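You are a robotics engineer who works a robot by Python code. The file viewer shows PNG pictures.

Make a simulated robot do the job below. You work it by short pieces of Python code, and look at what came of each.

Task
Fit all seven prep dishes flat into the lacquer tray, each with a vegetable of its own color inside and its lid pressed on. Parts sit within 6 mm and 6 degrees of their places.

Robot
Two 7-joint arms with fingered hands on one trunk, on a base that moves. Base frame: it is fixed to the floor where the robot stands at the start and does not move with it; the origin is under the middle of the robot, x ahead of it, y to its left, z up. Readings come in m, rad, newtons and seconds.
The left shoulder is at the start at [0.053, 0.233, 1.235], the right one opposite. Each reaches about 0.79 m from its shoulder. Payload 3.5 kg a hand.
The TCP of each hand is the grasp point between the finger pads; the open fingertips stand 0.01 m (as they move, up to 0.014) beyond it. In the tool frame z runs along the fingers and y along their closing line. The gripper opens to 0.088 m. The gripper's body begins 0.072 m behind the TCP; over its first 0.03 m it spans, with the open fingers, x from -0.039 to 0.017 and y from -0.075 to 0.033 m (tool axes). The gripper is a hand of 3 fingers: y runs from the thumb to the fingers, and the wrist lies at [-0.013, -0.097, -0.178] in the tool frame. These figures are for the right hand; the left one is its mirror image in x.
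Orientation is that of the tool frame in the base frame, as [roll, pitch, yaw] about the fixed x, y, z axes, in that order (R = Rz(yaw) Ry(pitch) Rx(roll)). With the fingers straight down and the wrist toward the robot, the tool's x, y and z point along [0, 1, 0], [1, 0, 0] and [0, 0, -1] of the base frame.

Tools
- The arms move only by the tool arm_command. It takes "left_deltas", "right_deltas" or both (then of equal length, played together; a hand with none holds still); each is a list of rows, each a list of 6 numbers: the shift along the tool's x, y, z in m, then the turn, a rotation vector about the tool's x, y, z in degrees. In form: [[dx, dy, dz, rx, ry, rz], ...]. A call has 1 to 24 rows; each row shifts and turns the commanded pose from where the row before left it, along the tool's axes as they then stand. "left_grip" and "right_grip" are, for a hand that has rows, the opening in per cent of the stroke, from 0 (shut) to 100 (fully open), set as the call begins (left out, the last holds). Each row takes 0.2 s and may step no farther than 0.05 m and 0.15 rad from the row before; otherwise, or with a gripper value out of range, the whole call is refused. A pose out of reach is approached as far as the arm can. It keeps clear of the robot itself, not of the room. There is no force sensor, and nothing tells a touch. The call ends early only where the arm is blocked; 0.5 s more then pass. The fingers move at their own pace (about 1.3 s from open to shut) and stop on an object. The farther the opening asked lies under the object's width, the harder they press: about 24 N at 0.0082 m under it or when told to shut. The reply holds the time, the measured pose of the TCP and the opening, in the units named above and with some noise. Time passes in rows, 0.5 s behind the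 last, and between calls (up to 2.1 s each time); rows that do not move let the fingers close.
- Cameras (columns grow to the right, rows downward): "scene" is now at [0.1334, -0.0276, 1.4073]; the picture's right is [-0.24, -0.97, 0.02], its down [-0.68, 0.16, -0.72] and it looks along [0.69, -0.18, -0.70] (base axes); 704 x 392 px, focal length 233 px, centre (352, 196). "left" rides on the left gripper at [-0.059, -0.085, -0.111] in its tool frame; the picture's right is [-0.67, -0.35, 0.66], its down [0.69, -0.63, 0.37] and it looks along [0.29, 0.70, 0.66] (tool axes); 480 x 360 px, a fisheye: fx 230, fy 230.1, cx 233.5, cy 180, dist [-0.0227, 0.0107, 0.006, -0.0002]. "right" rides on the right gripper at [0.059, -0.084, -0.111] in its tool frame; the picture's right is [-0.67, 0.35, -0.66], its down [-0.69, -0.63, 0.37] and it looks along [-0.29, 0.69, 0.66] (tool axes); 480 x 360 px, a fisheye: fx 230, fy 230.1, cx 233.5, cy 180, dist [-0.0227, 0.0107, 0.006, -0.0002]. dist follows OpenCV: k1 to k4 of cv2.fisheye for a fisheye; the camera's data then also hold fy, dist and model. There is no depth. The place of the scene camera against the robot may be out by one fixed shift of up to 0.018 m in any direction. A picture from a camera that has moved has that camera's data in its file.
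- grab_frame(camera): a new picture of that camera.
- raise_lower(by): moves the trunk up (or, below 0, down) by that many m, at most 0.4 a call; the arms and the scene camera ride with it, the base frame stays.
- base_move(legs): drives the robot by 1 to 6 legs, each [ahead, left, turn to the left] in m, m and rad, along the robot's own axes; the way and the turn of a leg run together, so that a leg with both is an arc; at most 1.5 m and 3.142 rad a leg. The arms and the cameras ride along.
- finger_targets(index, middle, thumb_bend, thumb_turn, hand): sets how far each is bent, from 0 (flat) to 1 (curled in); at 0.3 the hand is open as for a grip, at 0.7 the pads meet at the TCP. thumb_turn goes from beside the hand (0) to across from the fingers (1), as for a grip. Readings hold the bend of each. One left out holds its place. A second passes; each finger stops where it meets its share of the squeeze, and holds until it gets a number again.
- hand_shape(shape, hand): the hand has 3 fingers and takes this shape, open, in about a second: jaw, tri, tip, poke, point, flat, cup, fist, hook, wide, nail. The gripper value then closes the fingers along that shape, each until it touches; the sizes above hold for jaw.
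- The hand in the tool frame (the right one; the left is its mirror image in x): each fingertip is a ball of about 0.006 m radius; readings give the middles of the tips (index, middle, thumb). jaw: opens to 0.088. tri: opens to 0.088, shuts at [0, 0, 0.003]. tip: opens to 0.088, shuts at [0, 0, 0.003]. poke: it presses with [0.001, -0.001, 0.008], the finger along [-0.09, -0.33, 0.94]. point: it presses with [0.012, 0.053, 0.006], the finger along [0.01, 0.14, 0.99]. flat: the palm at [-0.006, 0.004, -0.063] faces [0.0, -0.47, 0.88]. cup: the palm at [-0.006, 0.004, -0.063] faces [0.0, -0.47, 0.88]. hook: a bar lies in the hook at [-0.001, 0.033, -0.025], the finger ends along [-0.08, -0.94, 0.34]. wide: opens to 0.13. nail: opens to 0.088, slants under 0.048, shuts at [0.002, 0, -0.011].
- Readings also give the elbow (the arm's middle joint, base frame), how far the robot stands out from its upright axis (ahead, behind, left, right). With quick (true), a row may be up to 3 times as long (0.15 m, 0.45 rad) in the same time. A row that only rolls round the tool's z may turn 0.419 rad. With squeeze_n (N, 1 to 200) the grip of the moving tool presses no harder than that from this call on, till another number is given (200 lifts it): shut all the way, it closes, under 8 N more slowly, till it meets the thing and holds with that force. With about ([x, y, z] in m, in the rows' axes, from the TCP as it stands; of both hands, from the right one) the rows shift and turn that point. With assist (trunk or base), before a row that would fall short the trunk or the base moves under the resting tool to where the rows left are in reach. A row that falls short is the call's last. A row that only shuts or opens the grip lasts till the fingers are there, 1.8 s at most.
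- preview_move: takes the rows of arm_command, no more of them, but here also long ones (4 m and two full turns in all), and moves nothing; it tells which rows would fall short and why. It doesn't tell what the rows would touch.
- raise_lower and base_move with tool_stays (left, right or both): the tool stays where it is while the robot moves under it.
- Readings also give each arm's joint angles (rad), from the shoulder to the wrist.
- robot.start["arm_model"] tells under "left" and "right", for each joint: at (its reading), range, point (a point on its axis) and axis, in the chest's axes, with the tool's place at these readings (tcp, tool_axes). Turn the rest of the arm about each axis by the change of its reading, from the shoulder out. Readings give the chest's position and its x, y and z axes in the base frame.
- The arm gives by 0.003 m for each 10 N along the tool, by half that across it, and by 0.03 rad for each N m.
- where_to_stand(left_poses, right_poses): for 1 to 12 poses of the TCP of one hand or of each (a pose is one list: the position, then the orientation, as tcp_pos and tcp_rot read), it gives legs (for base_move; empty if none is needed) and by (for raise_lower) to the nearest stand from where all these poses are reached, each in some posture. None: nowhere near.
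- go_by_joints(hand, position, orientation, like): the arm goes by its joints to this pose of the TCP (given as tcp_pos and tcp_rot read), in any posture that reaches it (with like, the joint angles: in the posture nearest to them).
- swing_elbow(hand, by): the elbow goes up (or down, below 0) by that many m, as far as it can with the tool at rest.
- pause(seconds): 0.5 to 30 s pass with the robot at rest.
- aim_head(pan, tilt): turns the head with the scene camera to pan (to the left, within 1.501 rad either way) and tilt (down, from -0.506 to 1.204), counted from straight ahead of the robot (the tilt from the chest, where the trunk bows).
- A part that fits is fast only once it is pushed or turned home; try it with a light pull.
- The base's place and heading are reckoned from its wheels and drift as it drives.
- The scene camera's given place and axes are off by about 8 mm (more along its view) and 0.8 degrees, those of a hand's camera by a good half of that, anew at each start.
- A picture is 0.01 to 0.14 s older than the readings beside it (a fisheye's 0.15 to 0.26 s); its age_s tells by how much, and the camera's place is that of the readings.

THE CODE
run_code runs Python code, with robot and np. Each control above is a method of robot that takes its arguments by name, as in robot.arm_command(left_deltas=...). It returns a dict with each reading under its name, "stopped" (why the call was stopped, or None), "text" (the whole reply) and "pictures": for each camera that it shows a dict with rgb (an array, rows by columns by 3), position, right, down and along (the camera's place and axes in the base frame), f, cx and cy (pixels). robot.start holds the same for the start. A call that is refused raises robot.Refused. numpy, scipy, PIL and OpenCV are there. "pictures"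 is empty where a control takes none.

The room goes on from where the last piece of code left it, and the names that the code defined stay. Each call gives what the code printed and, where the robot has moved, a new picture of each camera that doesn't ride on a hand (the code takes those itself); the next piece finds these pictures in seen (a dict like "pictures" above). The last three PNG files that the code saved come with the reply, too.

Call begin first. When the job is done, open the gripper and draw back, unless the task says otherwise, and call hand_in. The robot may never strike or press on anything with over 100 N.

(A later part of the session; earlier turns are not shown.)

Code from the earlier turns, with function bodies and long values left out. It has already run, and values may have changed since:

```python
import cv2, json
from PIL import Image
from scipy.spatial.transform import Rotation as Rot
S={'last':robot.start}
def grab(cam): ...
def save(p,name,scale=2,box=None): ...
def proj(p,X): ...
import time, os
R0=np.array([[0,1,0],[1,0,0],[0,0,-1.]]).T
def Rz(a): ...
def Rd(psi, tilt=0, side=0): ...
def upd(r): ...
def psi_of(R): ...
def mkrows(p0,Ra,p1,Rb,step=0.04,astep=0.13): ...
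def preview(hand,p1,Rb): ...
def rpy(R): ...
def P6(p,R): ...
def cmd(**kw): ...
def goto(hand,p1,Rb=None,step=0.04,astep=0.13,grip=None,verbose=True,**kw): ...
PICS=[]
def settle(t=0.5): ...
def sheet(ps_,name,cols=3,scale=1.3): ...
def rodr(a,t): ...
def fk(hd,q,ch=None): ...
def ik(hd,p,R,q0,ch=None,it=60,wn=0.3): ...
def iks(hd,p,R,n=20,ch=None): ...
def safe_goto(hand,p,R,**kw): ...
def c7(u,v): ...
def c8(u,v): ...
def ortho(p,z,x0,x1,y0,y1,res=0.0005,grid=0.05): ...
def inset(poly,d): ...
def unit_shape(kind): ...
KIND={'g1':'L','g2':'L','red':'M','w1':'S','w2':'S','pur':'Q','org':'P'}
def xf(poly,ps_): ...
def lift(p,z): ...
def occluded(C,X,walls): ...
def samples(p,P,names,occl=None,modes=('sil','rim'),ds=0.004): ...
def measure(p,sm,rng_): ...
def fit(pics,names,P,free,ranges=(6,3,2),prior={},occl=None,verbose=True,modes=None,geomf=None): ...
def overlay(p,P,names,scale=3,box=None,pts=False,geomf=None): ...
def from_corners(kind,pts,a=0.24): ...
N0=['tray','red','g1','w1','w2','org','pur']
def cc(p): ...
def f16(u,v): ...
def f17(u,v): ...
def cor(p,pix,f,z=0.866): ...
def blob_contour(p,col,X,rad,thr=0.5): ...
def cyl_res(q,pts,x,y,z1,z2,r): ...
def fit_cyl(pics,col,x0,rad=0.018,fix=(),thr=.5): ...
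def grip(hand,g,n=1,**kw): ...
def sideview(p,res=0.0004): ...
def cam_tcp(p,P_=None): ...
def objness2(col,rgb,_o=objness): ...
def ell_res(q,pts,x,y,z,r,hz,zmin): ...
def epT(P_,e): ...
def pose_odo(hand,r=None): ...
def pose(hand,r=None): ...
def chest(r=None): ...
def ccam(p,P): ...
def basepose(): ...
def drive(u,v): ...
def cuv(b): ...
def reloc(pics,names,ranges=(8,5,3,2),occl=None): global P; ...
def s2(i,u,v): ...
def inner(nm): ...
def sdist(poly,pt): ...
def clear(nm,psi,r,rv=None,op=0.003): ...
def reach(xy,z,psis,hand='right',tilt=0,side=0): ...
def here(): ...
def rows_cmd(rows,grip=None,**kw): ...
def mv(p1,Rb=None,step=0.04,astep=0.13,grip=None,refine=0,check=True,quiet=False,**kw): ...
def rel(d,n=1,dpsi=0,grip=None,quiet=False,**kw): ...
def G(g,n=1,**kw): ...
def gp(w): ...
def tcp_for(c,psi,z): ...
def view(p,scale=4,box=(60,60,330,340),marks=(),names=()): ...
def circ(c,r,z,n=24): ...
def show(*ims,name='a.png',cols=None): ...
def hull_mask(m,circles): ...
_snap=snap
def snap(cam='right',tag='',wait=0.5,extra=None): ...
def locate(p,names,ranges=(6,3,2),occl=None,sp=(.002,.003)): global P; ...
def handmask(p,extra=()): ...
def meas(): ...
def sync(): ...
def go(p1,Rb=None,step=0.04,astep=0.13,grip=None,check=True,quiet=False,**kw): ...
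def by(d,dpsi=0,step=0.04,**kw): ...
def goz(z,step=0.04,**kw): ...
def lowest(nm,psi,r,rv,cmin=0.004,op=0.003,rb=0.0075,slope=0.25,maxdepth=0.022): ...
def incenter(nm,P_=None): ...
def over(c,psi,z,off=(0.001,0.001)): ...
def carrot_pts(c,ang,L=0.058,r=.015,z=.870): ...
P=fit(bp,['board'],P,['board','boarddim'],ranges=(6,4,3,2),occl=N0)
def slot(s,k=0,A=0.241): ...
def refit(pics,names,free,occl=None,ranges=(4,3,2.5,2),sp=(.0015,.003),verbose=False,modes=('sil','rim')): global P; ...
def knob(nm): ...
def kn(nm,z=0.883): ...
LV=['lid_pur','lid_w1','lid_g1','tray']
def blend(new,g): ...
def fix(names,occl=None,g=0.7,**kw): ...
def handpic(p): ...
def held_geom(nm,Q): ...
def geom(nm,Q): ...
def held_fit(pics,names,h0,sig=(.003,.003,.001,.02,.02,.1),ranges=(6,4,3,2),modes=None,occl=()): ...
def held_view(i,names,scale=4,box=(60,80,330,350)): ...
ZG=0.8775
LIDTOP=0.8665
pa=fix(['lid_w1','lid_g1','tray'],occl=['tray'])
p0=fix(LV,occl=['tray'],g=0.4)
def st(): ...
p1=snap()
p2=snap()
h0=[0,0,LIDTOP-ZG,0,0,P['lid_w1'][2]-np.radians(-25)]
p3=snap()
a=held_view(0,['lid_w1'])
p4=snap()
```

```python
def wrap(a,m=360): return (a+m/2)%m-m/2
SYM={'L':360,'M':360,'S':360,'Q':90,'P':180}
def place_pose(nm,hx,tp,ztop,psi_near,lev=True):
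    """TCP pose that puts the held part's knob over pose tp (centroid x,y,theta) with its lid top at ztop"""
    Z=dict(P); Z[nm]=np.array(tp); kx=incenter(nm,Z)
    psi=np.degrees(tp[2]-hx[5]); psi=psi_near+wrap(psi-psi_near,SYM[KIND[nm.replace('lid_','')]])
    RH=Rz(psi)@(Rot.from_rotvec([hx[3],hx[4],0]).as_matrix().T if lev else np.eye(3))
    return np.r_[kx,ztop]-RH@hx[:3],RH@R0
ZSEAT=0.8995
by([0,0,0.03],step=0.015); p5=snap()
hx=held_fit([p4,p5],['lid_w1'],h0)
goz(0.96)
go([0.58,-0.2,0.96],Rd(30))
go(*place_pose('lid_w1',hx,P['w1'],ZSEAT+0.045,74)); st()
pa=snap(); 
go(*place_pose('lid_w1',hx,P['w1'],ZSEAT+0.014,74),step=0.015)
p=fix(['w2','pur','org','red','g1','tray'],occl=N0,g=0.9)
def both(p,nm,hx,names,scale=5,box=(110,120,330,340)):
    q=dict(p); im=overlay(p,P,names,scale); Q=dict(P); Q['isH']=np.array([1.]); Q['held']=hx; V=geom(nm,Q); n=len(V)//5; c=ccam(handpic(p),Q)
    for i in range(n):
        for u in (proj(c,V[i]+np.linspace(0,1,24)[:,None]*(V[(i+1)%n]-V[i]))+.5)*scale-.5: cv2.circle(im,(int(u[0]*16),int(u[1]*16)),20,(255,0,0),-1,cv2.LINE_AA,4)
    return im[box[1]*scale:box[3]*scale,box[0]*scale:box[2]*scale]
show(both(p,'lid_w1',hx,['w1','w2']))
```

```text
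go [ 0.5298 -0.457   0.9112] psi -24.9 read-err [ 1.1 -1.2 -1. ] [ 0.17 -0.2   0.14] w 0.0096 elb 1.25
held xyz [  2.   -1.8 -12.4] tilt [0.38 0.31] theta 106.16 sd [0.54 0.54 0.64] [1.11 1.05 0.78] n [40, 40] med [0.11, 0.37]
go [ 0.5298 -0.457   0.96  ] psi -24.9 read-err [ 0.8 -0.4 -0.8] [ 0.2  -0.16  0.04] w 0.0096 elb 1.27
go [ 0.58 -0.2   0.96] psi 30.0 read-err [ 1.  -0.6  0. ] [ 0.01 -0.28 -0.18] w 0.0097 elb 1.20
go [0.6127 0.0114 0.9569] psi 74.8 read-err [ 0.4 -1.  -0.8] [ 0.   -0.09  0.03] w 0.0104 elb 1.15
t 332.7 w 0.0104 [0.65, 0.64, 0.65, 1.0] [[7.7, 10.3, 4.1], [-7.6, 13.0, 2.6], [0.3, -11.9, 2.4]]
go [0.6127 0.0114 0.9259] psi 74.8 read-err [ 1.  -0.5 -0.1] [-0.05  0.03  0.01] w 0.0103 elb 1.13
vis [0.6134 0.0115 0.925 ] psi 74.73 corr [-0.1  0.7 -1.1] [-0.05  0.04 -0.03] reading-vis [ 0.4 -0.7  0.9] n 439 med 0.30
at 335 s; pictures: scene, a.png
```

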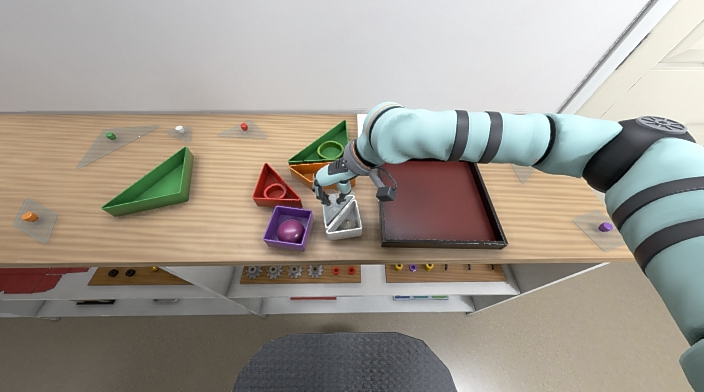

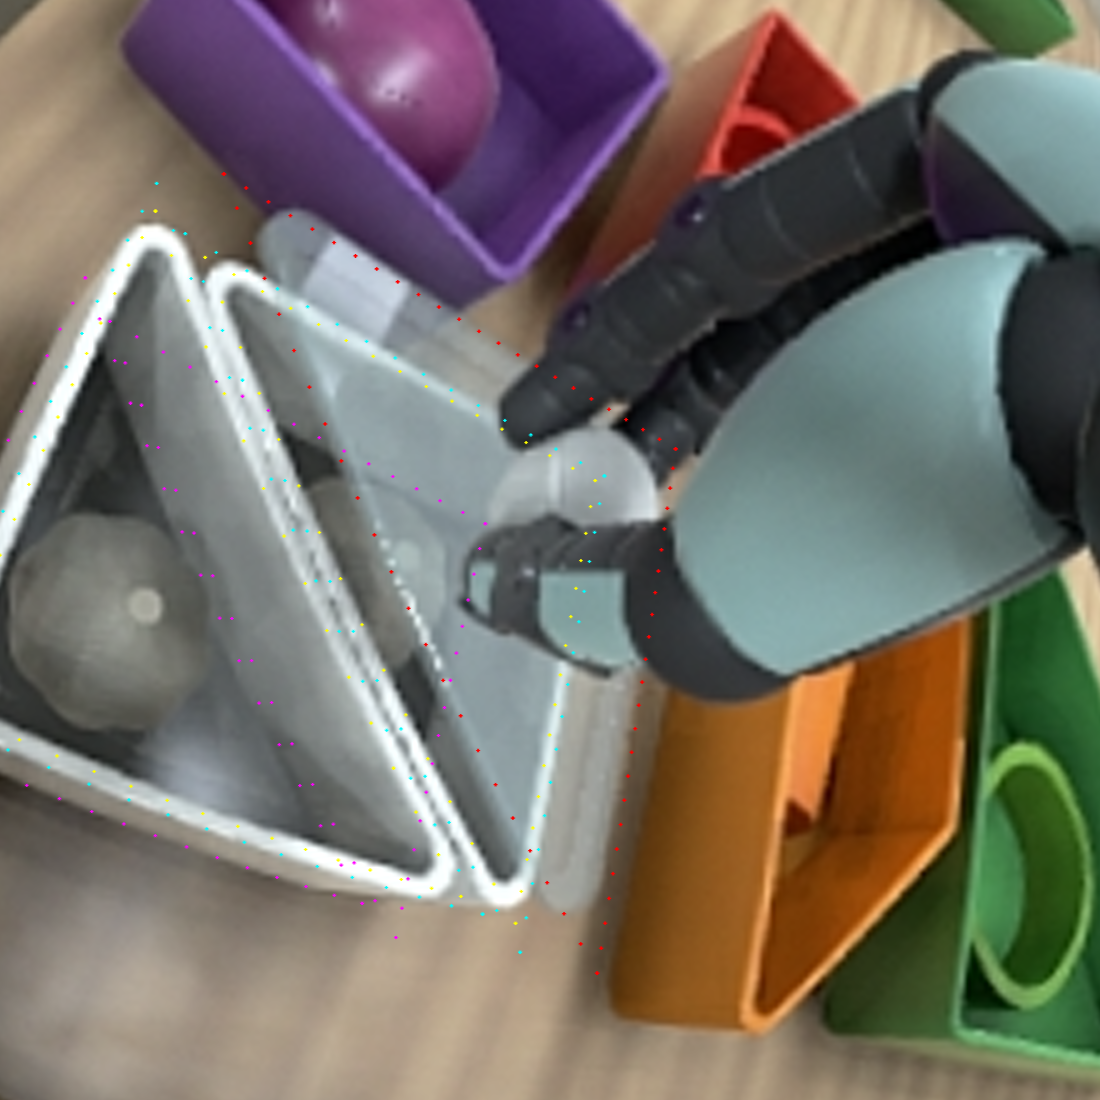

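```python
src=open('vis.py').read()
i0=src.index('def samples'); i1=src.index('def fit(')
part=src[i0:i1]
part=part.replace("""                if 'sil' in modes: es.append((0 if (side<0 or nm=='board') else n,'sil',col,1))
""","""                if 'grad' in modes and nm!='board': es.append((0 if side<0 else n,'grad',col,1))
                elif 'sil' in modes: es.append((0 if (side<0 or nm=='board') else n,'sil',col,1))
""")
part=part.replace("""        elif g['md']=='ridge':""","""        elif g['md']=='grad':
            d2=gaussian_filter1d(prof,3.0,axis=1,order=1)/st; lum=d2.mean(2); mag=np.sqrt(lum**2+3*((d2-lum[...,None])**2).sum(2))
            w=np.minimum(mag,14)+0.15*mag
            k1=(w*np.exp(-.5*(s/rng_)**2)*(abs(s)<=rng_)).argmax(1); ii=np.arange(len(uv))
            for _ in range(5):
                k1=np.clip(k1,1,len(s)-2); k1=k1+(mag[ii,k1+1]>mag[ii,k1]).astype(int)-(mag[ii,k1-1]>mag[ii,k1]).astype(int)
            good=(mag[ii,np.clip(k1,0,len(s)-1)]>3)&(abs(s[np.clip(k1,0,len(s)-1)])<rng_)
        elif g['md']=='ridge':""")
part=part.replace("ds*(2 if nm in('tray','board') else 1)","ds*(2 if nm in('tray','board') else .6 if nm.startswith('lid_') else 1)")
open('vis2.py','w').write(part); exec(part)
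cp=[q for q in PICS if q['cam']=='right' and 'vis' in q and q['vis'][0][1]<-0.44 and q['vis'][0][2]<0.935]
print([q['id'] for q in cp])
Pq=fit(cp+[PICS[16],PICS[17],PICS[18]],['lid_w1','lid_g1'],P,['lid_w1','lid_g1','lidins','lidt','lid_w1_z','lid_g1_z'],ranges=(2.5,2),occl=[],modes=('grad',))
print({k:Pq[k] for k in['lid_w1','lid_g1','lidins','lidt','lid_w1_z','lid_g1_z']},P['lid_w1'],P['lid_g1'],P['lidt'],P['lid_w1_z'])
```

```text
[104, 108, 113, 114, 115]
range 2.5 n [295, 297, 275, 279, 259, 297, 297, 209] med [0.13, 0.11, 0.17, 0.17, 0.18, 0.15, 0.17, 0.1]
range 2 n [290, 291, 271, 274, 257, 291, 291, 205] med [0.14, 0.11, 0.15, 0.16, 0.15, 0.15, 0.16, 0.09]
{'lid_w1': array([ 0.5262, -0.4535,  1.4229]), 'lid_g1': array([ 0.7326, -0.525 ,  0.6432]), 'lidins': array([0.0008]), 'lidt': array([0.0049]), 'lid_w1_z': array([-0.0001]), 'lid_g1_z': array([0.001])} [ 0.5265 -0.4534  1.4252] [ 0.7336 -0.5255  0.6426] [0.0035] [0.0013]
at 335 s; pictures: none, as the robot has not moved
```

```python
P['lidins']=np.array([0.0008]); P['lidt']=np.array([0.0045])
for k in KIND: P['lid_'+k+'_z']=np.array([0.0005])
LIDTOP=0.867
P['lid_g1']=Pq['lid_g1']
h0[2]=LIDTOP-ZG
for q in(p2,p4,p5,pa,p): hx=held_fit([q],['lid_w1'],[.001,-.0015,h0[2],0,0,np.radians(106)],ranges=(3,2.5,2),modes=('grad',))
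def enh(im,lo=1,hi=99):
    im=im.astype(np.float32); a,b=np.percentile(im,[lo,hi]); return np.clip((im-a)/(b-a)*255,0,255).astype(np.uint8)
show(held_view(0,['lid_w1'],5,(140,140,300,330)),name='a.png')
show(cv2.resize(enh(p5['rgb'][155:215,150:210]),None,fx=14,fy=14,interpolation=cv2.INTER_CUBIC),cv2.resize(enh(p5['rgb'][255:315,195:255]),None,fx=14,fy=14,interpolation=cv2.INTER_CUBIC),name='b.png')
```

```text
held xyz [  1.4  -2.2 -11.5] tilt [0.16 0.03] theta 105.81 sd [0.65 0.57 0.8 ] [1.13 1.09 0.79] n [62] med [0.26]
held xyz [  1.4  -3.1 -11.3] tilt [0.14 0.08] theta 105.10 sd [0.72 0.55 0.87] [1.13 1.07 0.8 ] n [62] med [0.28]
held xyz [  1.8  -2.6 -11.5] tilt [0.21 0.13] theta 105.08 sd [0.55 0.57 0.67] [1.12 1.09 0.79] n [62] med [0.25]
held xyz [  1.8  -2.4 -11.5] tilt [0.22 0.25] theta 108.46 sd [0.68 0.56 0.76] [1.12 1.07 0.83] n [59] med [0.52]
held xyz [  1.7  -4.  -10.8] tilt [0.13 0.19] theta 103.25 sd [0.81 0.64 0.96] [1.13 1.09 0.88] n [61] med [0.3]
at 335 s; pictures: a.png, b.png
```

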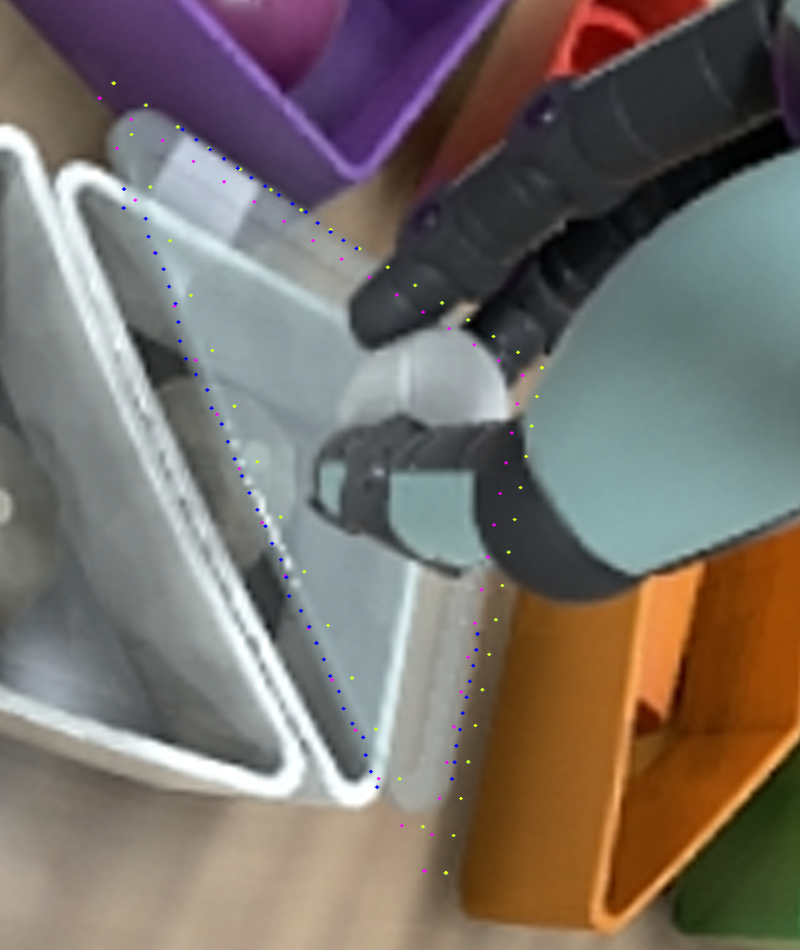

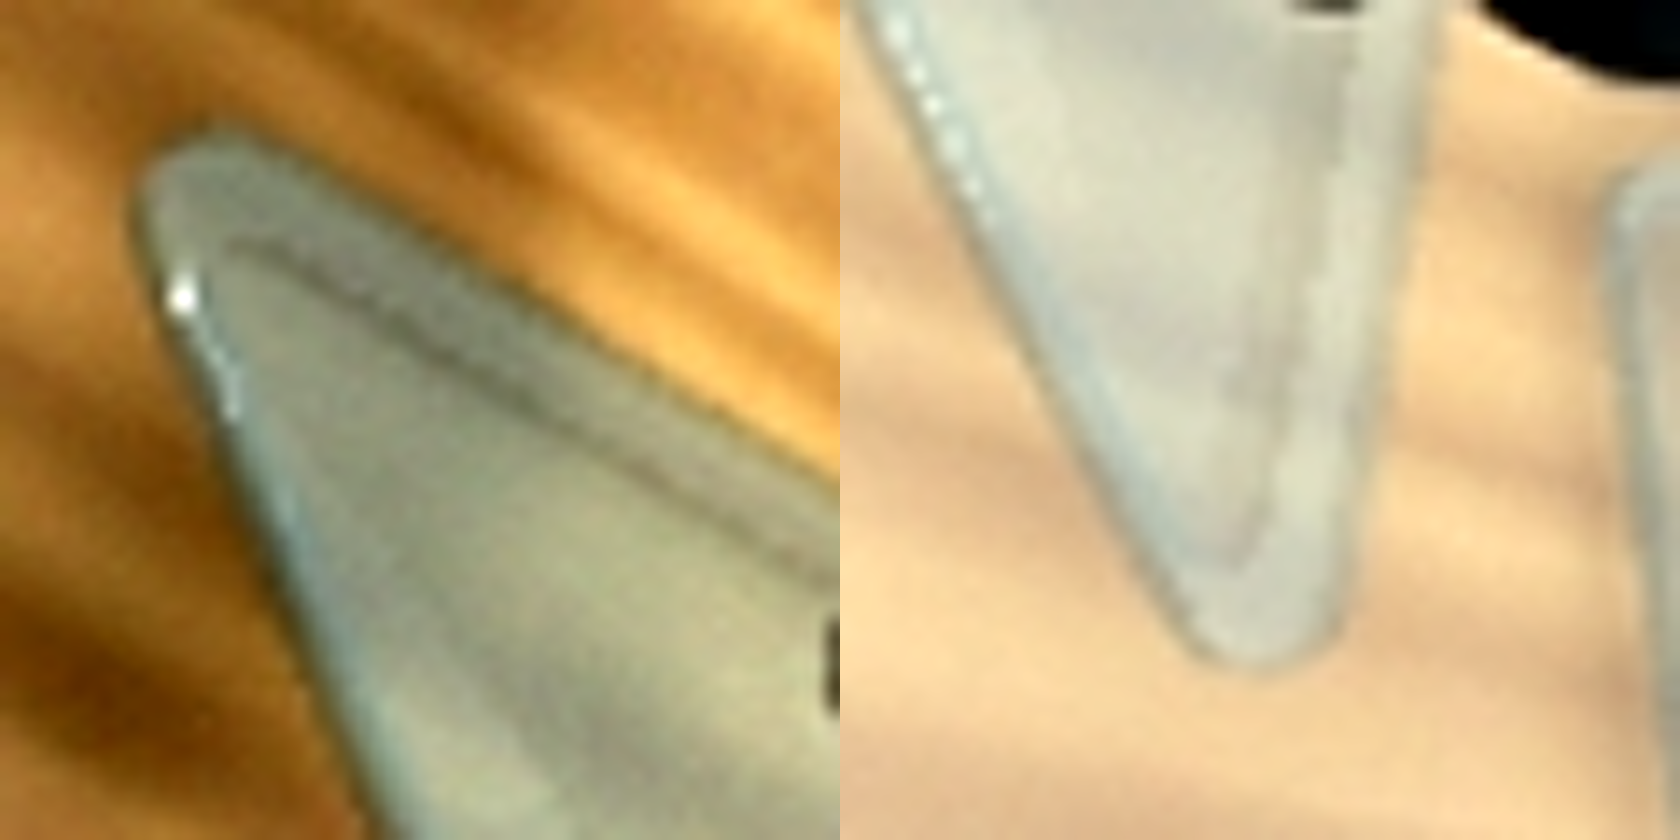

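```python
P['lid_w1']=np.array([0.5265,-0.4534,1.4252])
for md in(('grad',),('sil',)):
    Pq=dict(P); Pq['lidt']=np.array([0.002]); Pq['lid_w1_z']=np.array([0.003])
    Pq=fit(cp+[PICS[16],PICS[17],PICS[15],PICS[2],PICS[14]],['lid_w1'],Pq,['lid_w1','lidins','lidt','lid_w1_z'],ranges=(2.5,2),occl=[],modes=md,verbose=False)
    print(md,{k:Pq[k] for k in['lid_w1','lidins','lidt','lid_w1_z']},{k:S['sd'][k] for k in['lidins','lidt','lid_w1_z']},[round(float(np.median(abs(r))),2) for r in S['rr']])
P['lidt']=np.array([0.002])
for k in KIND: P['lid_'+k+'_z']=np.array([0.003])
G(0,1,squeeze_n=5); pn=snap()
for q in(p2,p4,p5,pa,p,pn): hx=held_fit([q],['lid_w1'],[.001,-.0015,h0[2],0,0,np.radians(106)],ranges=(3,2.5,2),modes=('grad',))
show(held_view(0,['lid_w1'],5,(140,140,300,330)),name='a.png')
```

```text
('grad',) {'lid_w1': array([ 0.5262, -0.4534,  1.4229]), 'lidins': array([0.0007]), 'lidt': array([0.0021]), 'lid_w1_z': array([0.0024])} {'lidins': array([0.0001]), 'lidt': array([0.0004]), 'lid_w1_z': array([0.0003])} [0.09, 0.14, 0.14, 0.22, 0.2, 0.21, 0.14, 0.25, 0.26, 0.35]
('sil',) {'lid_w1': array([ 0.5266, -0.4534,  1.4246]), 'lidins': array([-0.]), 'lidt': array([0.0023]), 'lid_w1_z': array([0.0015])} {'lidins': array([0.0001]), 'lidt': array([0.0004]), 'lid_w1_z': array([0.0002])} [0.18, 0.19, 0.18, 0.15, 0.14, 0.17, 0.12, 0.19, 0.24, 0.19]
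grip 0 w 0.0102 [0.65, 0.63, 0.65, 1.0] [[0.0066, 0.0097, 0.0036], [-0.008, 0.0127, 0.0039], [0.0012, -0.0125, 0.0032]]
held xyz [ -0.3  -0.8 -10.1] tilt [-0.14 -0.22] theta 105.58 sd [0.54 0.53 0.62] [1.1  1.04 0.78] n [63] med [0.22]
held xyz [  0.7  -1.3 -10.6] tilt [0.04 0.11] theta 105.84 sd [0.54 0.51 0.6 ] [1.1  1.05 0.8 ] n [62] med [0.13]
held xyz [  0.6  -1.2 -10.4] tilt [-0.07 -0.17] theta 105.80 sd [0.56 0.51 0.6 ] [1.1  1.02 0.81] n [63] med [0.12]
held xyz [  1.4  -1.9 -11.1] tilt [0.2  0.33] theta 108.42 sd [0.58 0.69 0.66] [1.11 1.05 0.93] n [63] med [0.32]
held xyz [  1.3  -1.7 -10.9] tilt [0.24 0.27] theta 103.32 sd [0.57 0.63 0.63] [1.11 1.05 0.9 ] n [62] med [0.22]
held xyz [  0.4  -1.7 -10.6] tilt [0.15 0.21] theta 103.31 sd [0.55 0.59 0.62] [1.1  1.06 0.85] n [61] med [0.2]
at 336 s; pictures: scene, a.png
```

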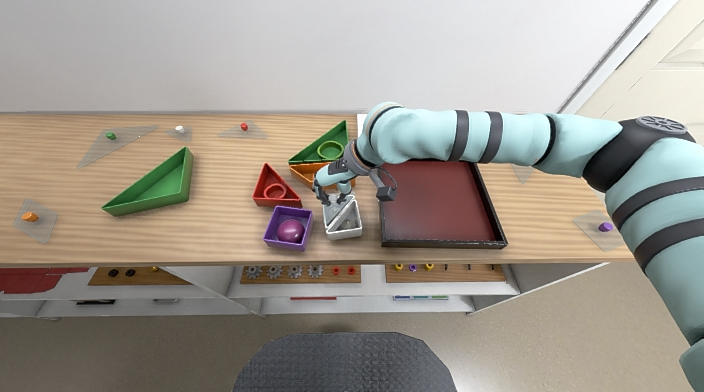

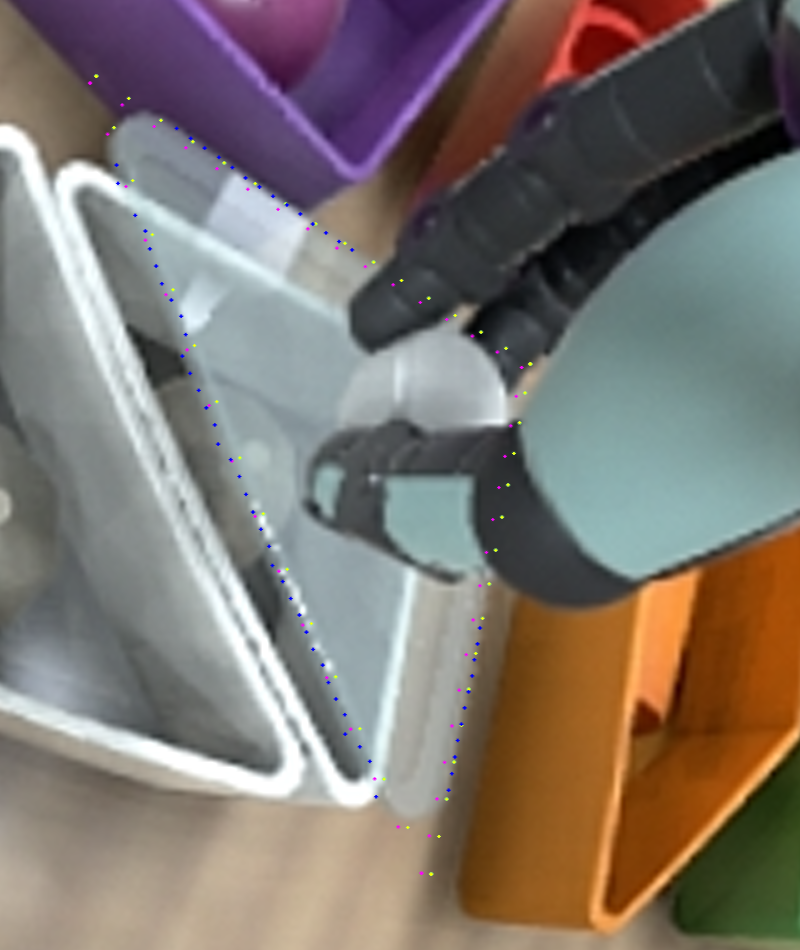

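```python
LIDTOP=0.8665; ZSEAT=0.899; P['lidup']=np.array([0.002])
for k in KIND: P['lid_'+k+'_z']=np.array([0.0025])
SIG=(.002,.002,.0006,.012,.012,.05)
def hfit(p,nm,hx,zprior=None,ranges=(2.5,2)):
    h=np.array(hx,float); h[3:5]=0
    if zprior is not None: h[2]=zprior
    return held_fit([p],[nm],h,SIG,ranges=ranges,modes=('grad',))
def misalign(p,nm,hx,tp):
    t,R=p.get('vis',None) or cam_tcp(p); RH=R@R0.T; k=t+RH@hx[:3]; Rl=RH@(Rot.from_rotvec([hx[3],hx[4],0])*Rot.from_rotvec([0,0,hx[5]])).as_matrix()
    Z=dict(P); Z[nm]=np.array(tp); th=np.degrees(np.arctan2(Rl[1,0],Rl[0,0])-tp[2])
    print('  part vs target: dxy mm',((k[:2]-incenter(nm,Z))*1000).round(1),'top z %.4f'%k[2],'dth %.2f'%wrap(th,SYM[KIND[nm.replace('lid_','')]]),'tilt',np.degrees(Rl[:2,2]).round(1))
OTH=['w2','pur','org','red','g1','tray']
hx=hfit(pn,'lid_w1',hx,-0.011)
go(*place_pose('lid_w1',hx,P['w1'],ZSEAT+0.010,74,False),step=0.006)
p=fix(OTH,occl=N0,g=0.6); hx=hfit(p,'lid_w1',hx,-0.011); misalign(p,'lid_w1',hx,P['w1'])
go(*place_pose('lid_w1',hx,P['w1'],ZSEAT+0.006,74,False),step=0.006)
p=fix(OTH,occl=N0,g=0.5); hx2=hfit(p,'lid_w1',hx,-0.011); misalign(p,'lid_w1',hx,P['w1'])
show(both(p,'lid_w1',hx,['w1','w2'],6,(130,140,290,330)),view(p,6,(130,140,290,330)))
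```

```text
held xyz [  0.6  -1.9 -10.9] tilt [0.02 0.07] theta 103.24 sd [0.42 0.47 0.47] [0.67 0.66 0.6 ] n [61] med [0.18]
go [0.6131 0.0128 0.9199] psi 77.7 read-err [ 0.3 -1.6  1. ] [0.12 0.2  0.21] w 0.0111 elb 1.13
vis [0.613  0.0121 0.9202] psi 77.81 corr [-0.8  0.8 -0.3] [-0.05  0.02 -0.07] reading-vis [-0.  -1.   1.1] n 446 med 0.32
held xyz [  1.1  -1.5 -11.1] tilt [0.09 0.12] theta 103.15 sd [0.45 0.51 0.48] [0.67 0.66 0.64] n [62] med [0.29]
  part vs target: dxy mm [-0.4 -0.1] top z 0.9091 dth 0.04 tilt [0.3 0.1]
go [0.6133 0.0122 0.9161] psi 77.8 read-err [ 0.4 -1.2 -0.4] [0.11 0.22 0.16] w 0.0111 elb 1.12
vis [0.6131 0.0122 0.9157] psi 77.85 corr [-0.8  1.5 -0.3] [-0.01  0.14 -0.08] reading-vis [ 0.3 -1.1 -0.3] n 407 med 0.40
held xyz [  0.6  -2.3 -11.1] tilt [0.07 0.07] theta 101.89 sd [0.52 0.46 0.49] [0.67 0.66 0.64] n [63] med [0.28]
  part vs target: dxy mm [-0.3 -0. ] top z 0.9046 dth 0.08 tilt [0.5 0. ]
at 338 s; pictures: scene, a.png
```

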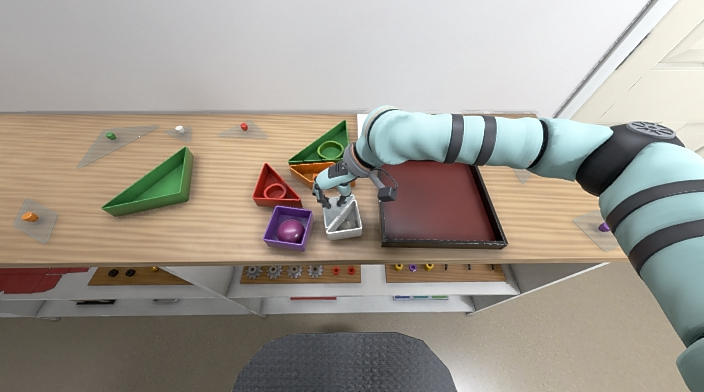

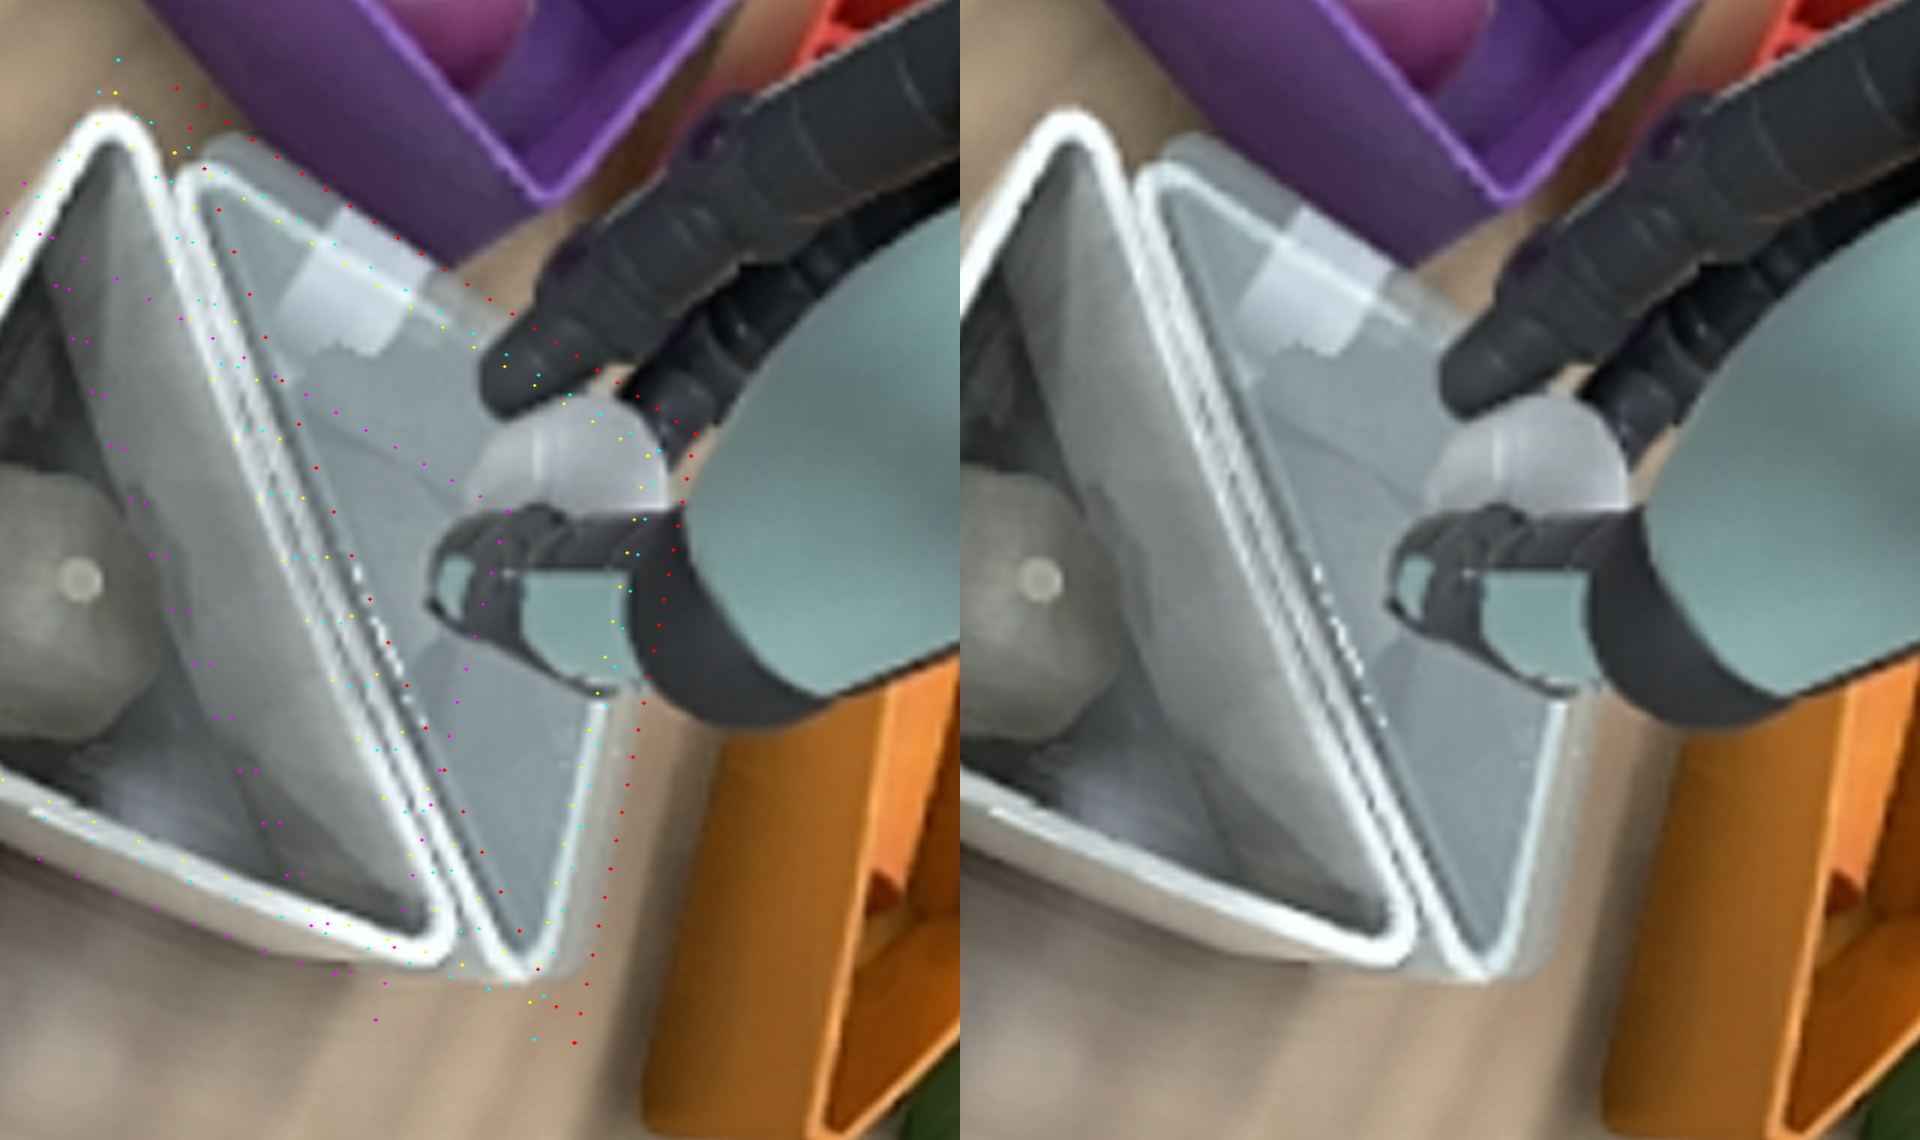

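```python
def look(names,occl=N0):
    p=snap(); 
    try:
        p['vis']=locate(p,names,occl=occl); print('   cmd z %.4f  give %.1f mm'%(S['est'][0][2],(p['vis'][0][2]-S['est'][0][2])*1000))
    except ValueError: print('no edges')
    return p
go(*place_pose('lid_w1',hx,P['w1'],ZSEAT,74,False),step=0.002); q1=look(OTH); st()
by([0,0,-0.004],step=0.002); q2=look(OTH); st()
by([0,0,-0.004],step=0.002); q3=look(OTH); st()
show(*[view(q,4,(130,140,290,330)) for q in(q1,q2,q3)])
```

```text
go [0.6133 0.0122 0.9101] psi 77.8 read-err [-0.  -1.8  1.1] [ 0.06 -0.26  0.2 ] w 0.0112 elb 1.12
vis [0.6134 0.0119 0.9108] psi 77.85 corr [-0.7  1.5 -0.1] [-0.04  0.11 -0.11] reading-vis [-0.9 -1.4  0.7] n 409 med 0.43
   cmd z 0.9101  give 0.7 mm
t 339.9 w 0.0112 [0.66, 0.64, 0.64, 1.0] [[7.5, 10.1, 4.5], [-8.0, 12.7, 3.9], [-0.4, -12.8, 1.9]]
go [0.6133 0.0122 0.9061] psi 77.8 read-err [ 0.7 -1.1  4.9] [ 0.15 -0.3   0.06] w 0.0119 elb 1.12
vis [0.6133 0.0127 0.9105] psi 77.78 corr [-0.4  1.2 -0.9] [-0.05  0.08 -0.03] reading-vis [ 0.6 -1.8 -0. ] n 391 med 0.43
   cmd z 0.9061  give 4.4 mm
t 341.2 w 0.0119 [0.66, 0.64, 0.64, 1.0] [[7.1, 9.7, 2.8], [-6.7, 13.1, 2.4], [-0.4, -12.8, 1.9]]
go [0.6133 0.0122 0.9021] psi 77.8 read-err [ 0.4 -1.   8.8] [ 0.14 -0.3   0.08] w 0.012 elb 1.12
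vis [0.6131 0.0127 0.9103] psi 77.80 corr [-0.5  1.2 -1. ] [-0.08  0.1  -0.03] reading-vis [ 0.8 -1.9  0.1] n 405 med 0.41
   cmd z 0.9021  give 8.2 mm
t 342.1 w 0.012 [0.66, 0.64, 0.64, 1.0] [[7.1, 9.7, 2.8], [-6.8, 12.9, 3.4], [-0.4, -12.8, 1.9]]
at 342 s; pictures: scene, a.png
```

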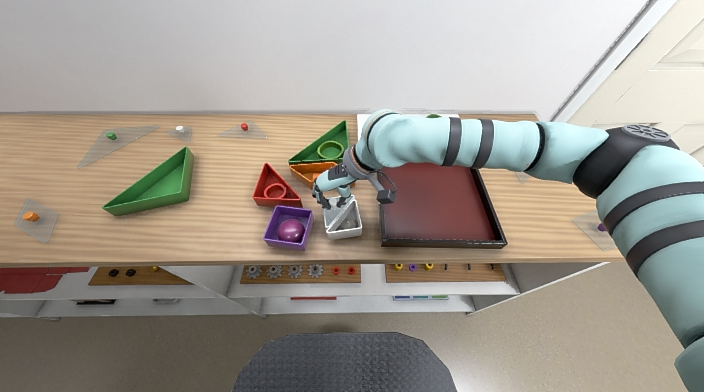

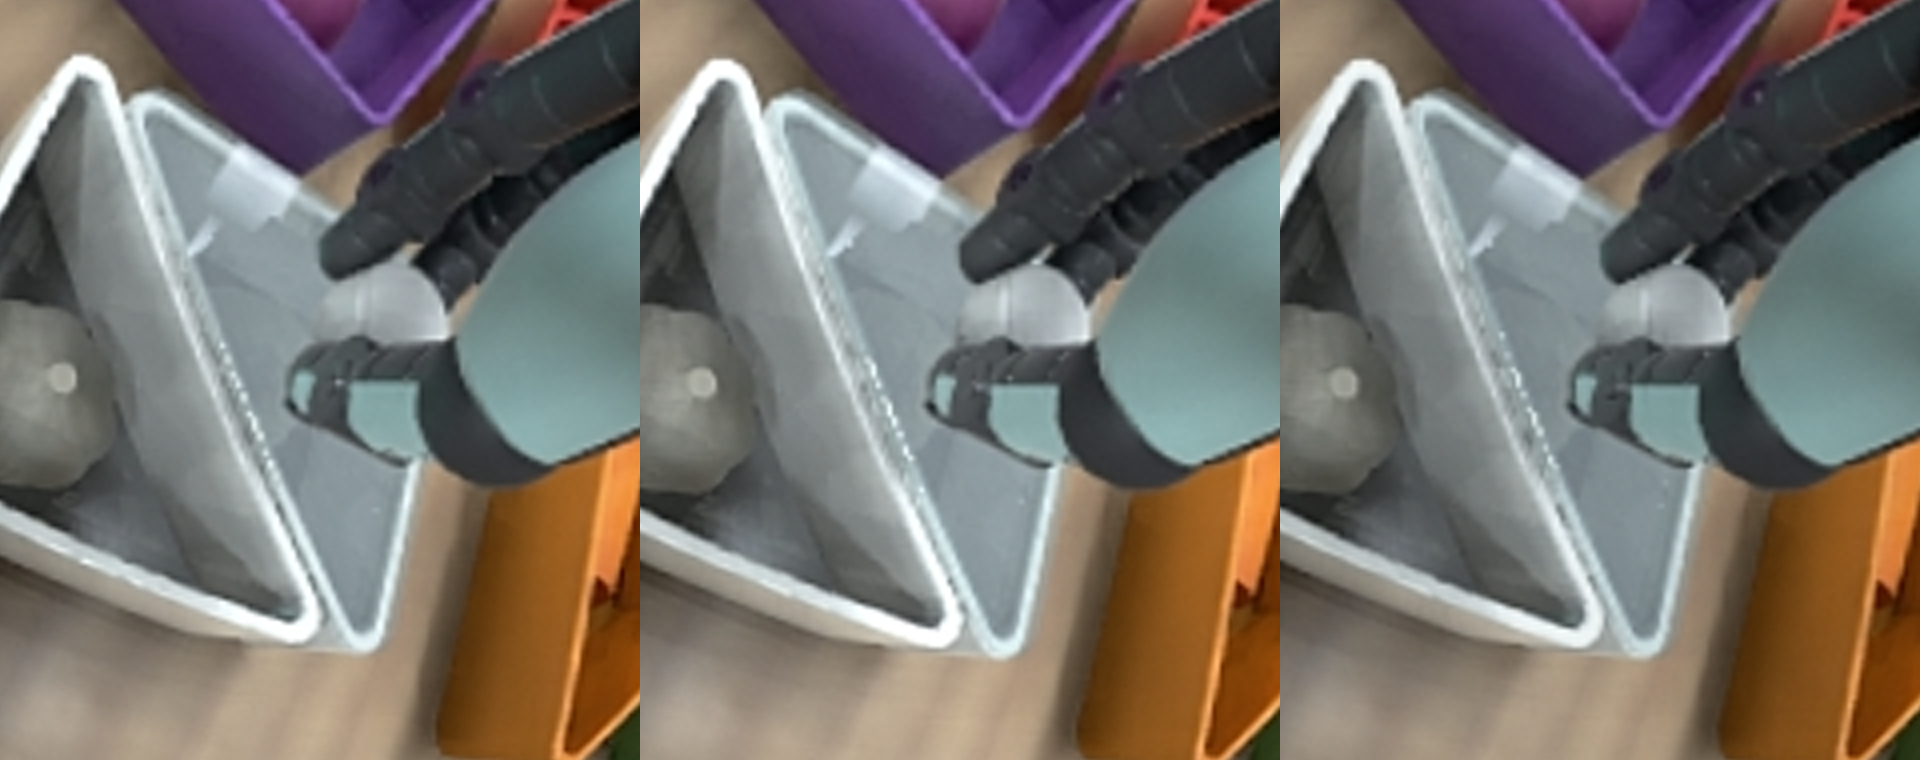

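```python
by([0,0,0.008],step=0.003); q4=look(OTH)
by([0,0,0.005],step=0.002); q5=look(OTH); st()
sc=grab('scene')
show(*[view(q,5,(130,140,290,330),names=['w1']) for q in(q4,q5)])
save(sc,'b.png',10,(300,170,390,250))
```

```text
go [0.6133 0.0122 0.9101] psi 77.8 read-err [ 0.4 -1.2  0.1] [ 0.1  -0.26  0.1 ] w 0.0118 elb 1.12
vis [0.6136 0.0118 0.9103] psi 77.79 corr [-1.2  0.5  0.7] [-0.05  0.13 -0.11] reading-vis [-0.9 -1.   0.5] n 404 med 0.40
   cmd z 0.9101  give 0.3 mm
go [0.6133 0.0122 0.9151] psi 77.8 read-err [-0.9 -0.7  1.7] [ 0.07 -0.33  0.17] w 0.0118 elb 1.13
vis [0.6131 0.0126 0.9154] psi 77.79 corr [-0.7  1.2 -0.7] [-0.08  0.12 -0.12] reading-vis [-2.1 -0.6  1.9] n 413 med 0.40
   cmd z 0.9151  give 0.3 mm
t 345.0 w 0.0118 [0.66, 0.64, 0.64, 1.0] [[7.4, 10.1, 3.9], [-6.8, 12.9, 3.4], [-0.4, -12.8, 1.9]]
at 345 s; pictures: scene, a.png, b.png
```

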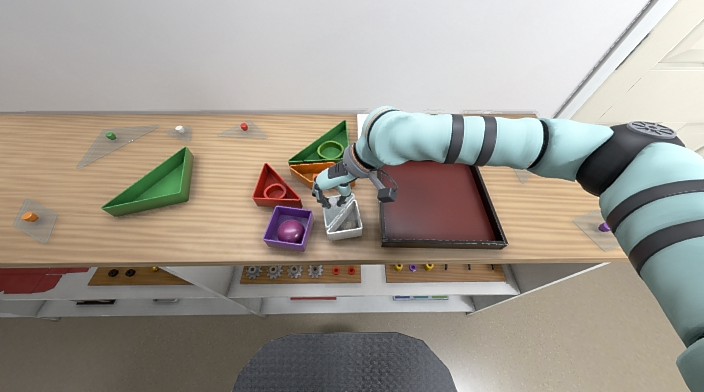

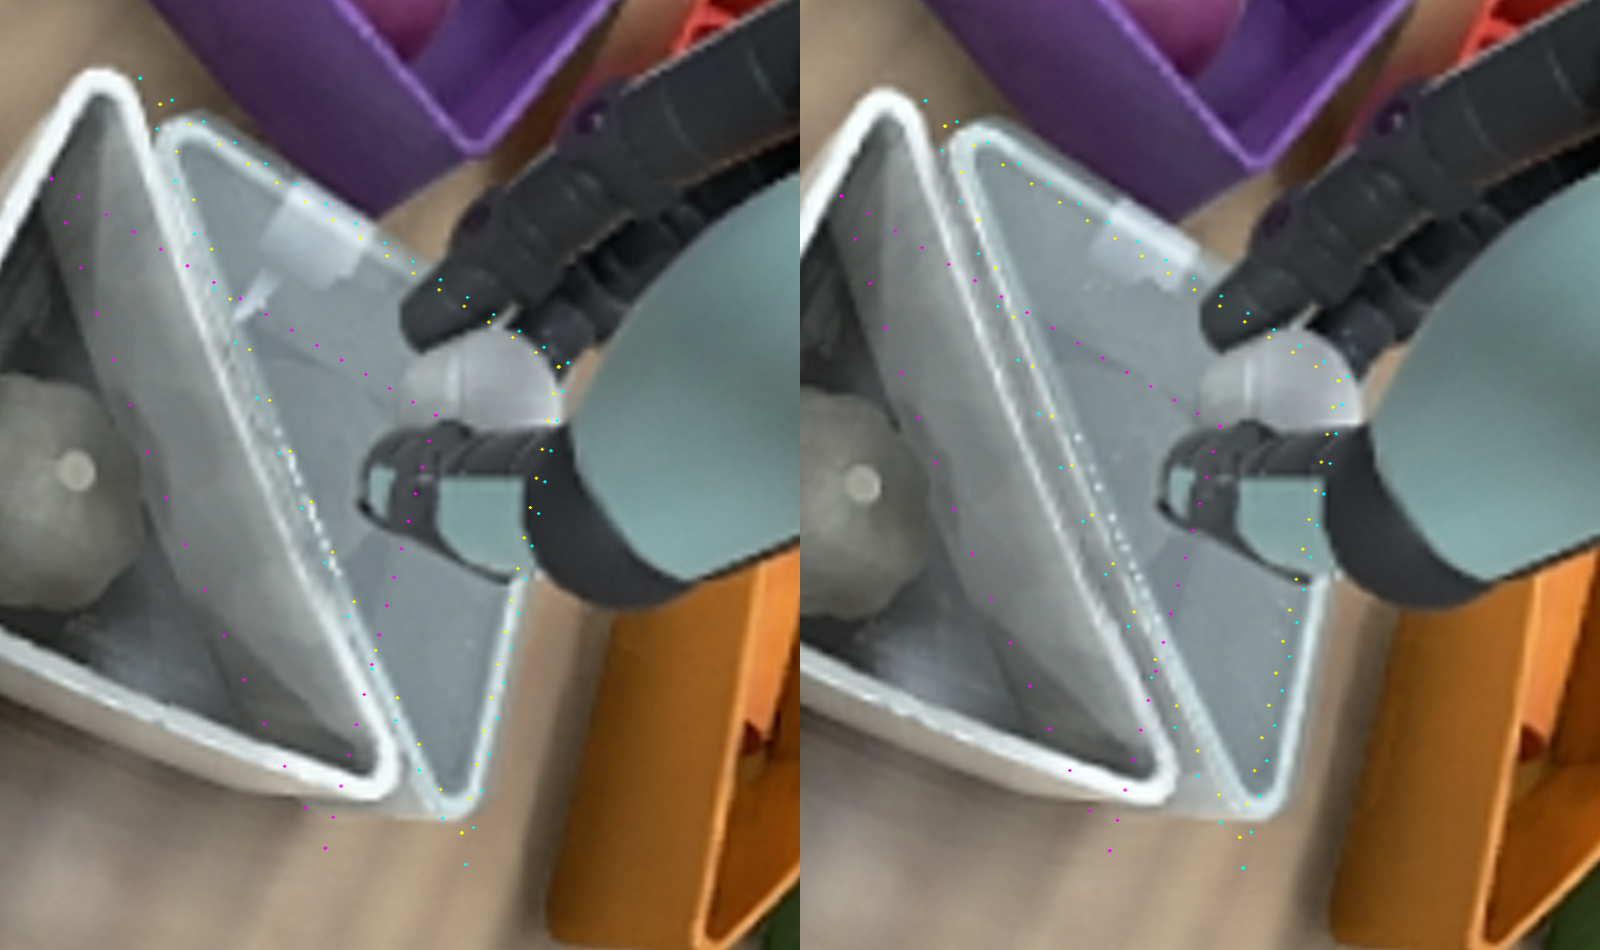

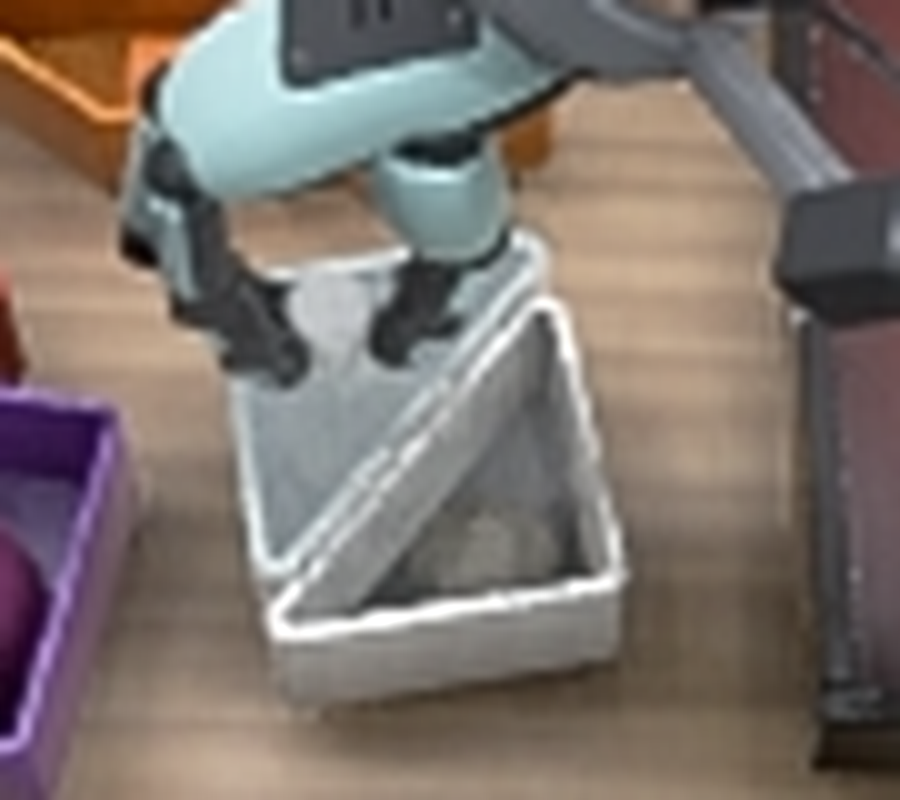

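```python
src=open('vis.py').read()
g0=src[src.index('def geom'):src.index('def ccam')].replace("lift((o+i)/2,zt)]","lift((o+i)/2,zt),lift(o,zt+0.002)]").replace('def geom','def _geom')
exec(g0)
part=open('vis2.py').read().replace('len(V)//5','len(V)//6')
part=part.replace("""                if 'sil' in modes and abs(side)>0.05: es.append((0 if side<0 else n,'sil',col,1))
""","""                if nm in LIDDED:
                    if 'sil' in modes and side>0.1: es.append((n,'grad',col,1))
                elif 'sil' in modes and abs(side)>0.05: es.append((0 if side<0 else n,'sil',col,1))
""")
open('vis3.py','w').write(part); exec(part)
exec(src[src.index('def overlay'):].replace('len(V)//5','len(V)//6'))
LIDDED={'w1'}
def inner(nm): V=geom(nm,P); n=len(V)//6; return inset(V[:n,:2],0.0025)
def HQ(hx): Q=dict(P); Q['isH']=np.array([1.]); Q['held']=np.array(hx,float); return Q
def both(p,nm,hx,names,scale=5,box=(110,120,330,340),bottom=False):
    im=overlay(p,P,names,scale); Q=HQ(hx); V=geom(nm,Q); n=len(V)//6; c=ccam(handpic(p),Q)
    for o in ((0,) if nm.startswith('lid_') else (4*n,n) if bottom else (4*n,)):
      for i in range(n):
        for u in (proj(c,V[o+i]+np.linspace(0,1,24)[:,None]*(V[o+(i+1)%n]-V[o+i]))+.5)*scale-.5: cv2.circle(im,(int(u[0]*16),int(u[1]*16)),20,(255,0,0) if 'red' not in nm and 'org' not in nm else (0,0,255),-1,cv2.LINE_AA,4)
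    return im[box[1]*scale:box[3]*scale,box[0]*scale:box[2]*scale]
def held_mask(p):
    nm,hx=S['held']; Q=HQ(hx); V=geom(nm,Q); n=len(V)//6; c=ccam(handpic(p),Q); m=np.zeros((360,480),np.uint8)
    rings=[V[n:2*n],V[5*n:6*n]]; t=np.linspace(0,1,12)[:,None]
    for i in range(n):
        j=(i+1)%n; a=proj(c,rings[0][i]+t*(rings[0][j]-rings[0][i])); b=proj(c,rings[1][i]+t*(rings[1][j]-rings[1][i])); cv2.fillPoly(m,[np.r_[a,b[::-1]].astype(np.int32)],1)
    cv2.fillPoly(m,[np.concatenate([proj(c,rings[1][i]+t*(rings[1][(i+1)%n]-rings[1][i])) for i in range(n)]).astype(np.int32)],1)
    return cv2.dilate(m,np.ones((9,9),np.uint8))>0
def snap(cam='right',tag='',wait=0.5):
    p=_snap(cam,tag,wait)
    if cam=='right':
        p['mask']=p['hmask']=handmask(p,S.get('extra',()))
        if S.get('held'): p['mask']=p['hmask']|held_mask(p)
    return p
_handpic=handpic
def handpic(p): q=_handpic(p); q['mask']=p.get('hmask',p.get('mask')); return q
def dfit(p,nm,hx,ranges=(3,2.5,2),modes=('sil','rim'),sig=(.002,.002,.001,.03,.03,.05)):
    hx=held_fit([p],[nm],hx,sig,ranges=ranges,modes=modes,occl=[nm]); S['held']=(nm,hx); return hx
S['held']=('w1',hx)
by([0,0,0.02],step=0.004); by([0,0,0.03],step=0.015); p=snap(); st()
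hx=dfit(p,'w1',hx); a=held_view(0,['w1'],5,(110,130,300,340))
go([0.62,-0.12,0.965],Rd(50),step=0.03,astep=0.1); p=snap(); st(); hx=dfit(p,'w1',hx)
show(a,held_view(0,['w1'],5,(110,130,300,340)))
```

```text
go [0.6133 0.0122 0.9351] psi 77.8 read-err [ 0.5 -1.4  0. ] [ 0.05 -0.26  0.16] w 0.0118 elb 1.14
go [0.6133 0.0122 0.9651] psi 77.8 read-err [-0.3 -0.5  0.4] [ 0.04 -0.32  0.08] w 0.0118 elb 1.16
t 347.6 w 0.0118 [0.66, 0.64, 0.64, 1.0] [[7.4, 10.1, 3.9], [-6.8, 12.9, 3.4], [-0.4, -12.8, 1.9]]
held xyz [  0.1  -0.9 -11.3] tilt [-1.08 -1.02] theta 103.91 sd [0.73 0.68 0.75] [1.42 1.1  0.86] n [53] med [0.13]
go [ 0.62  -0.12   0.965] psi 50.0 read-err [1.  0.3 0.8] [-0.18 -0.34 -0.05] w 0.0112 elb 1.18
t 349.8 w 0.0112 [0.66, 0.64, 0.64, 1.0] [[8.1, 9.1, 4.1], [-6.8, 12.9, 3.4], [-0.4, -12.8, 1.9]]
held xyz [ -0.8  -0.  -11. ] tilt [-1.41 -1.43] theta 104.29 sd [0.76 0.67 0.91] [1.6  1.51 1.06] n [34] med [0.13]
at 350 s; pictures: scene, a.png
```

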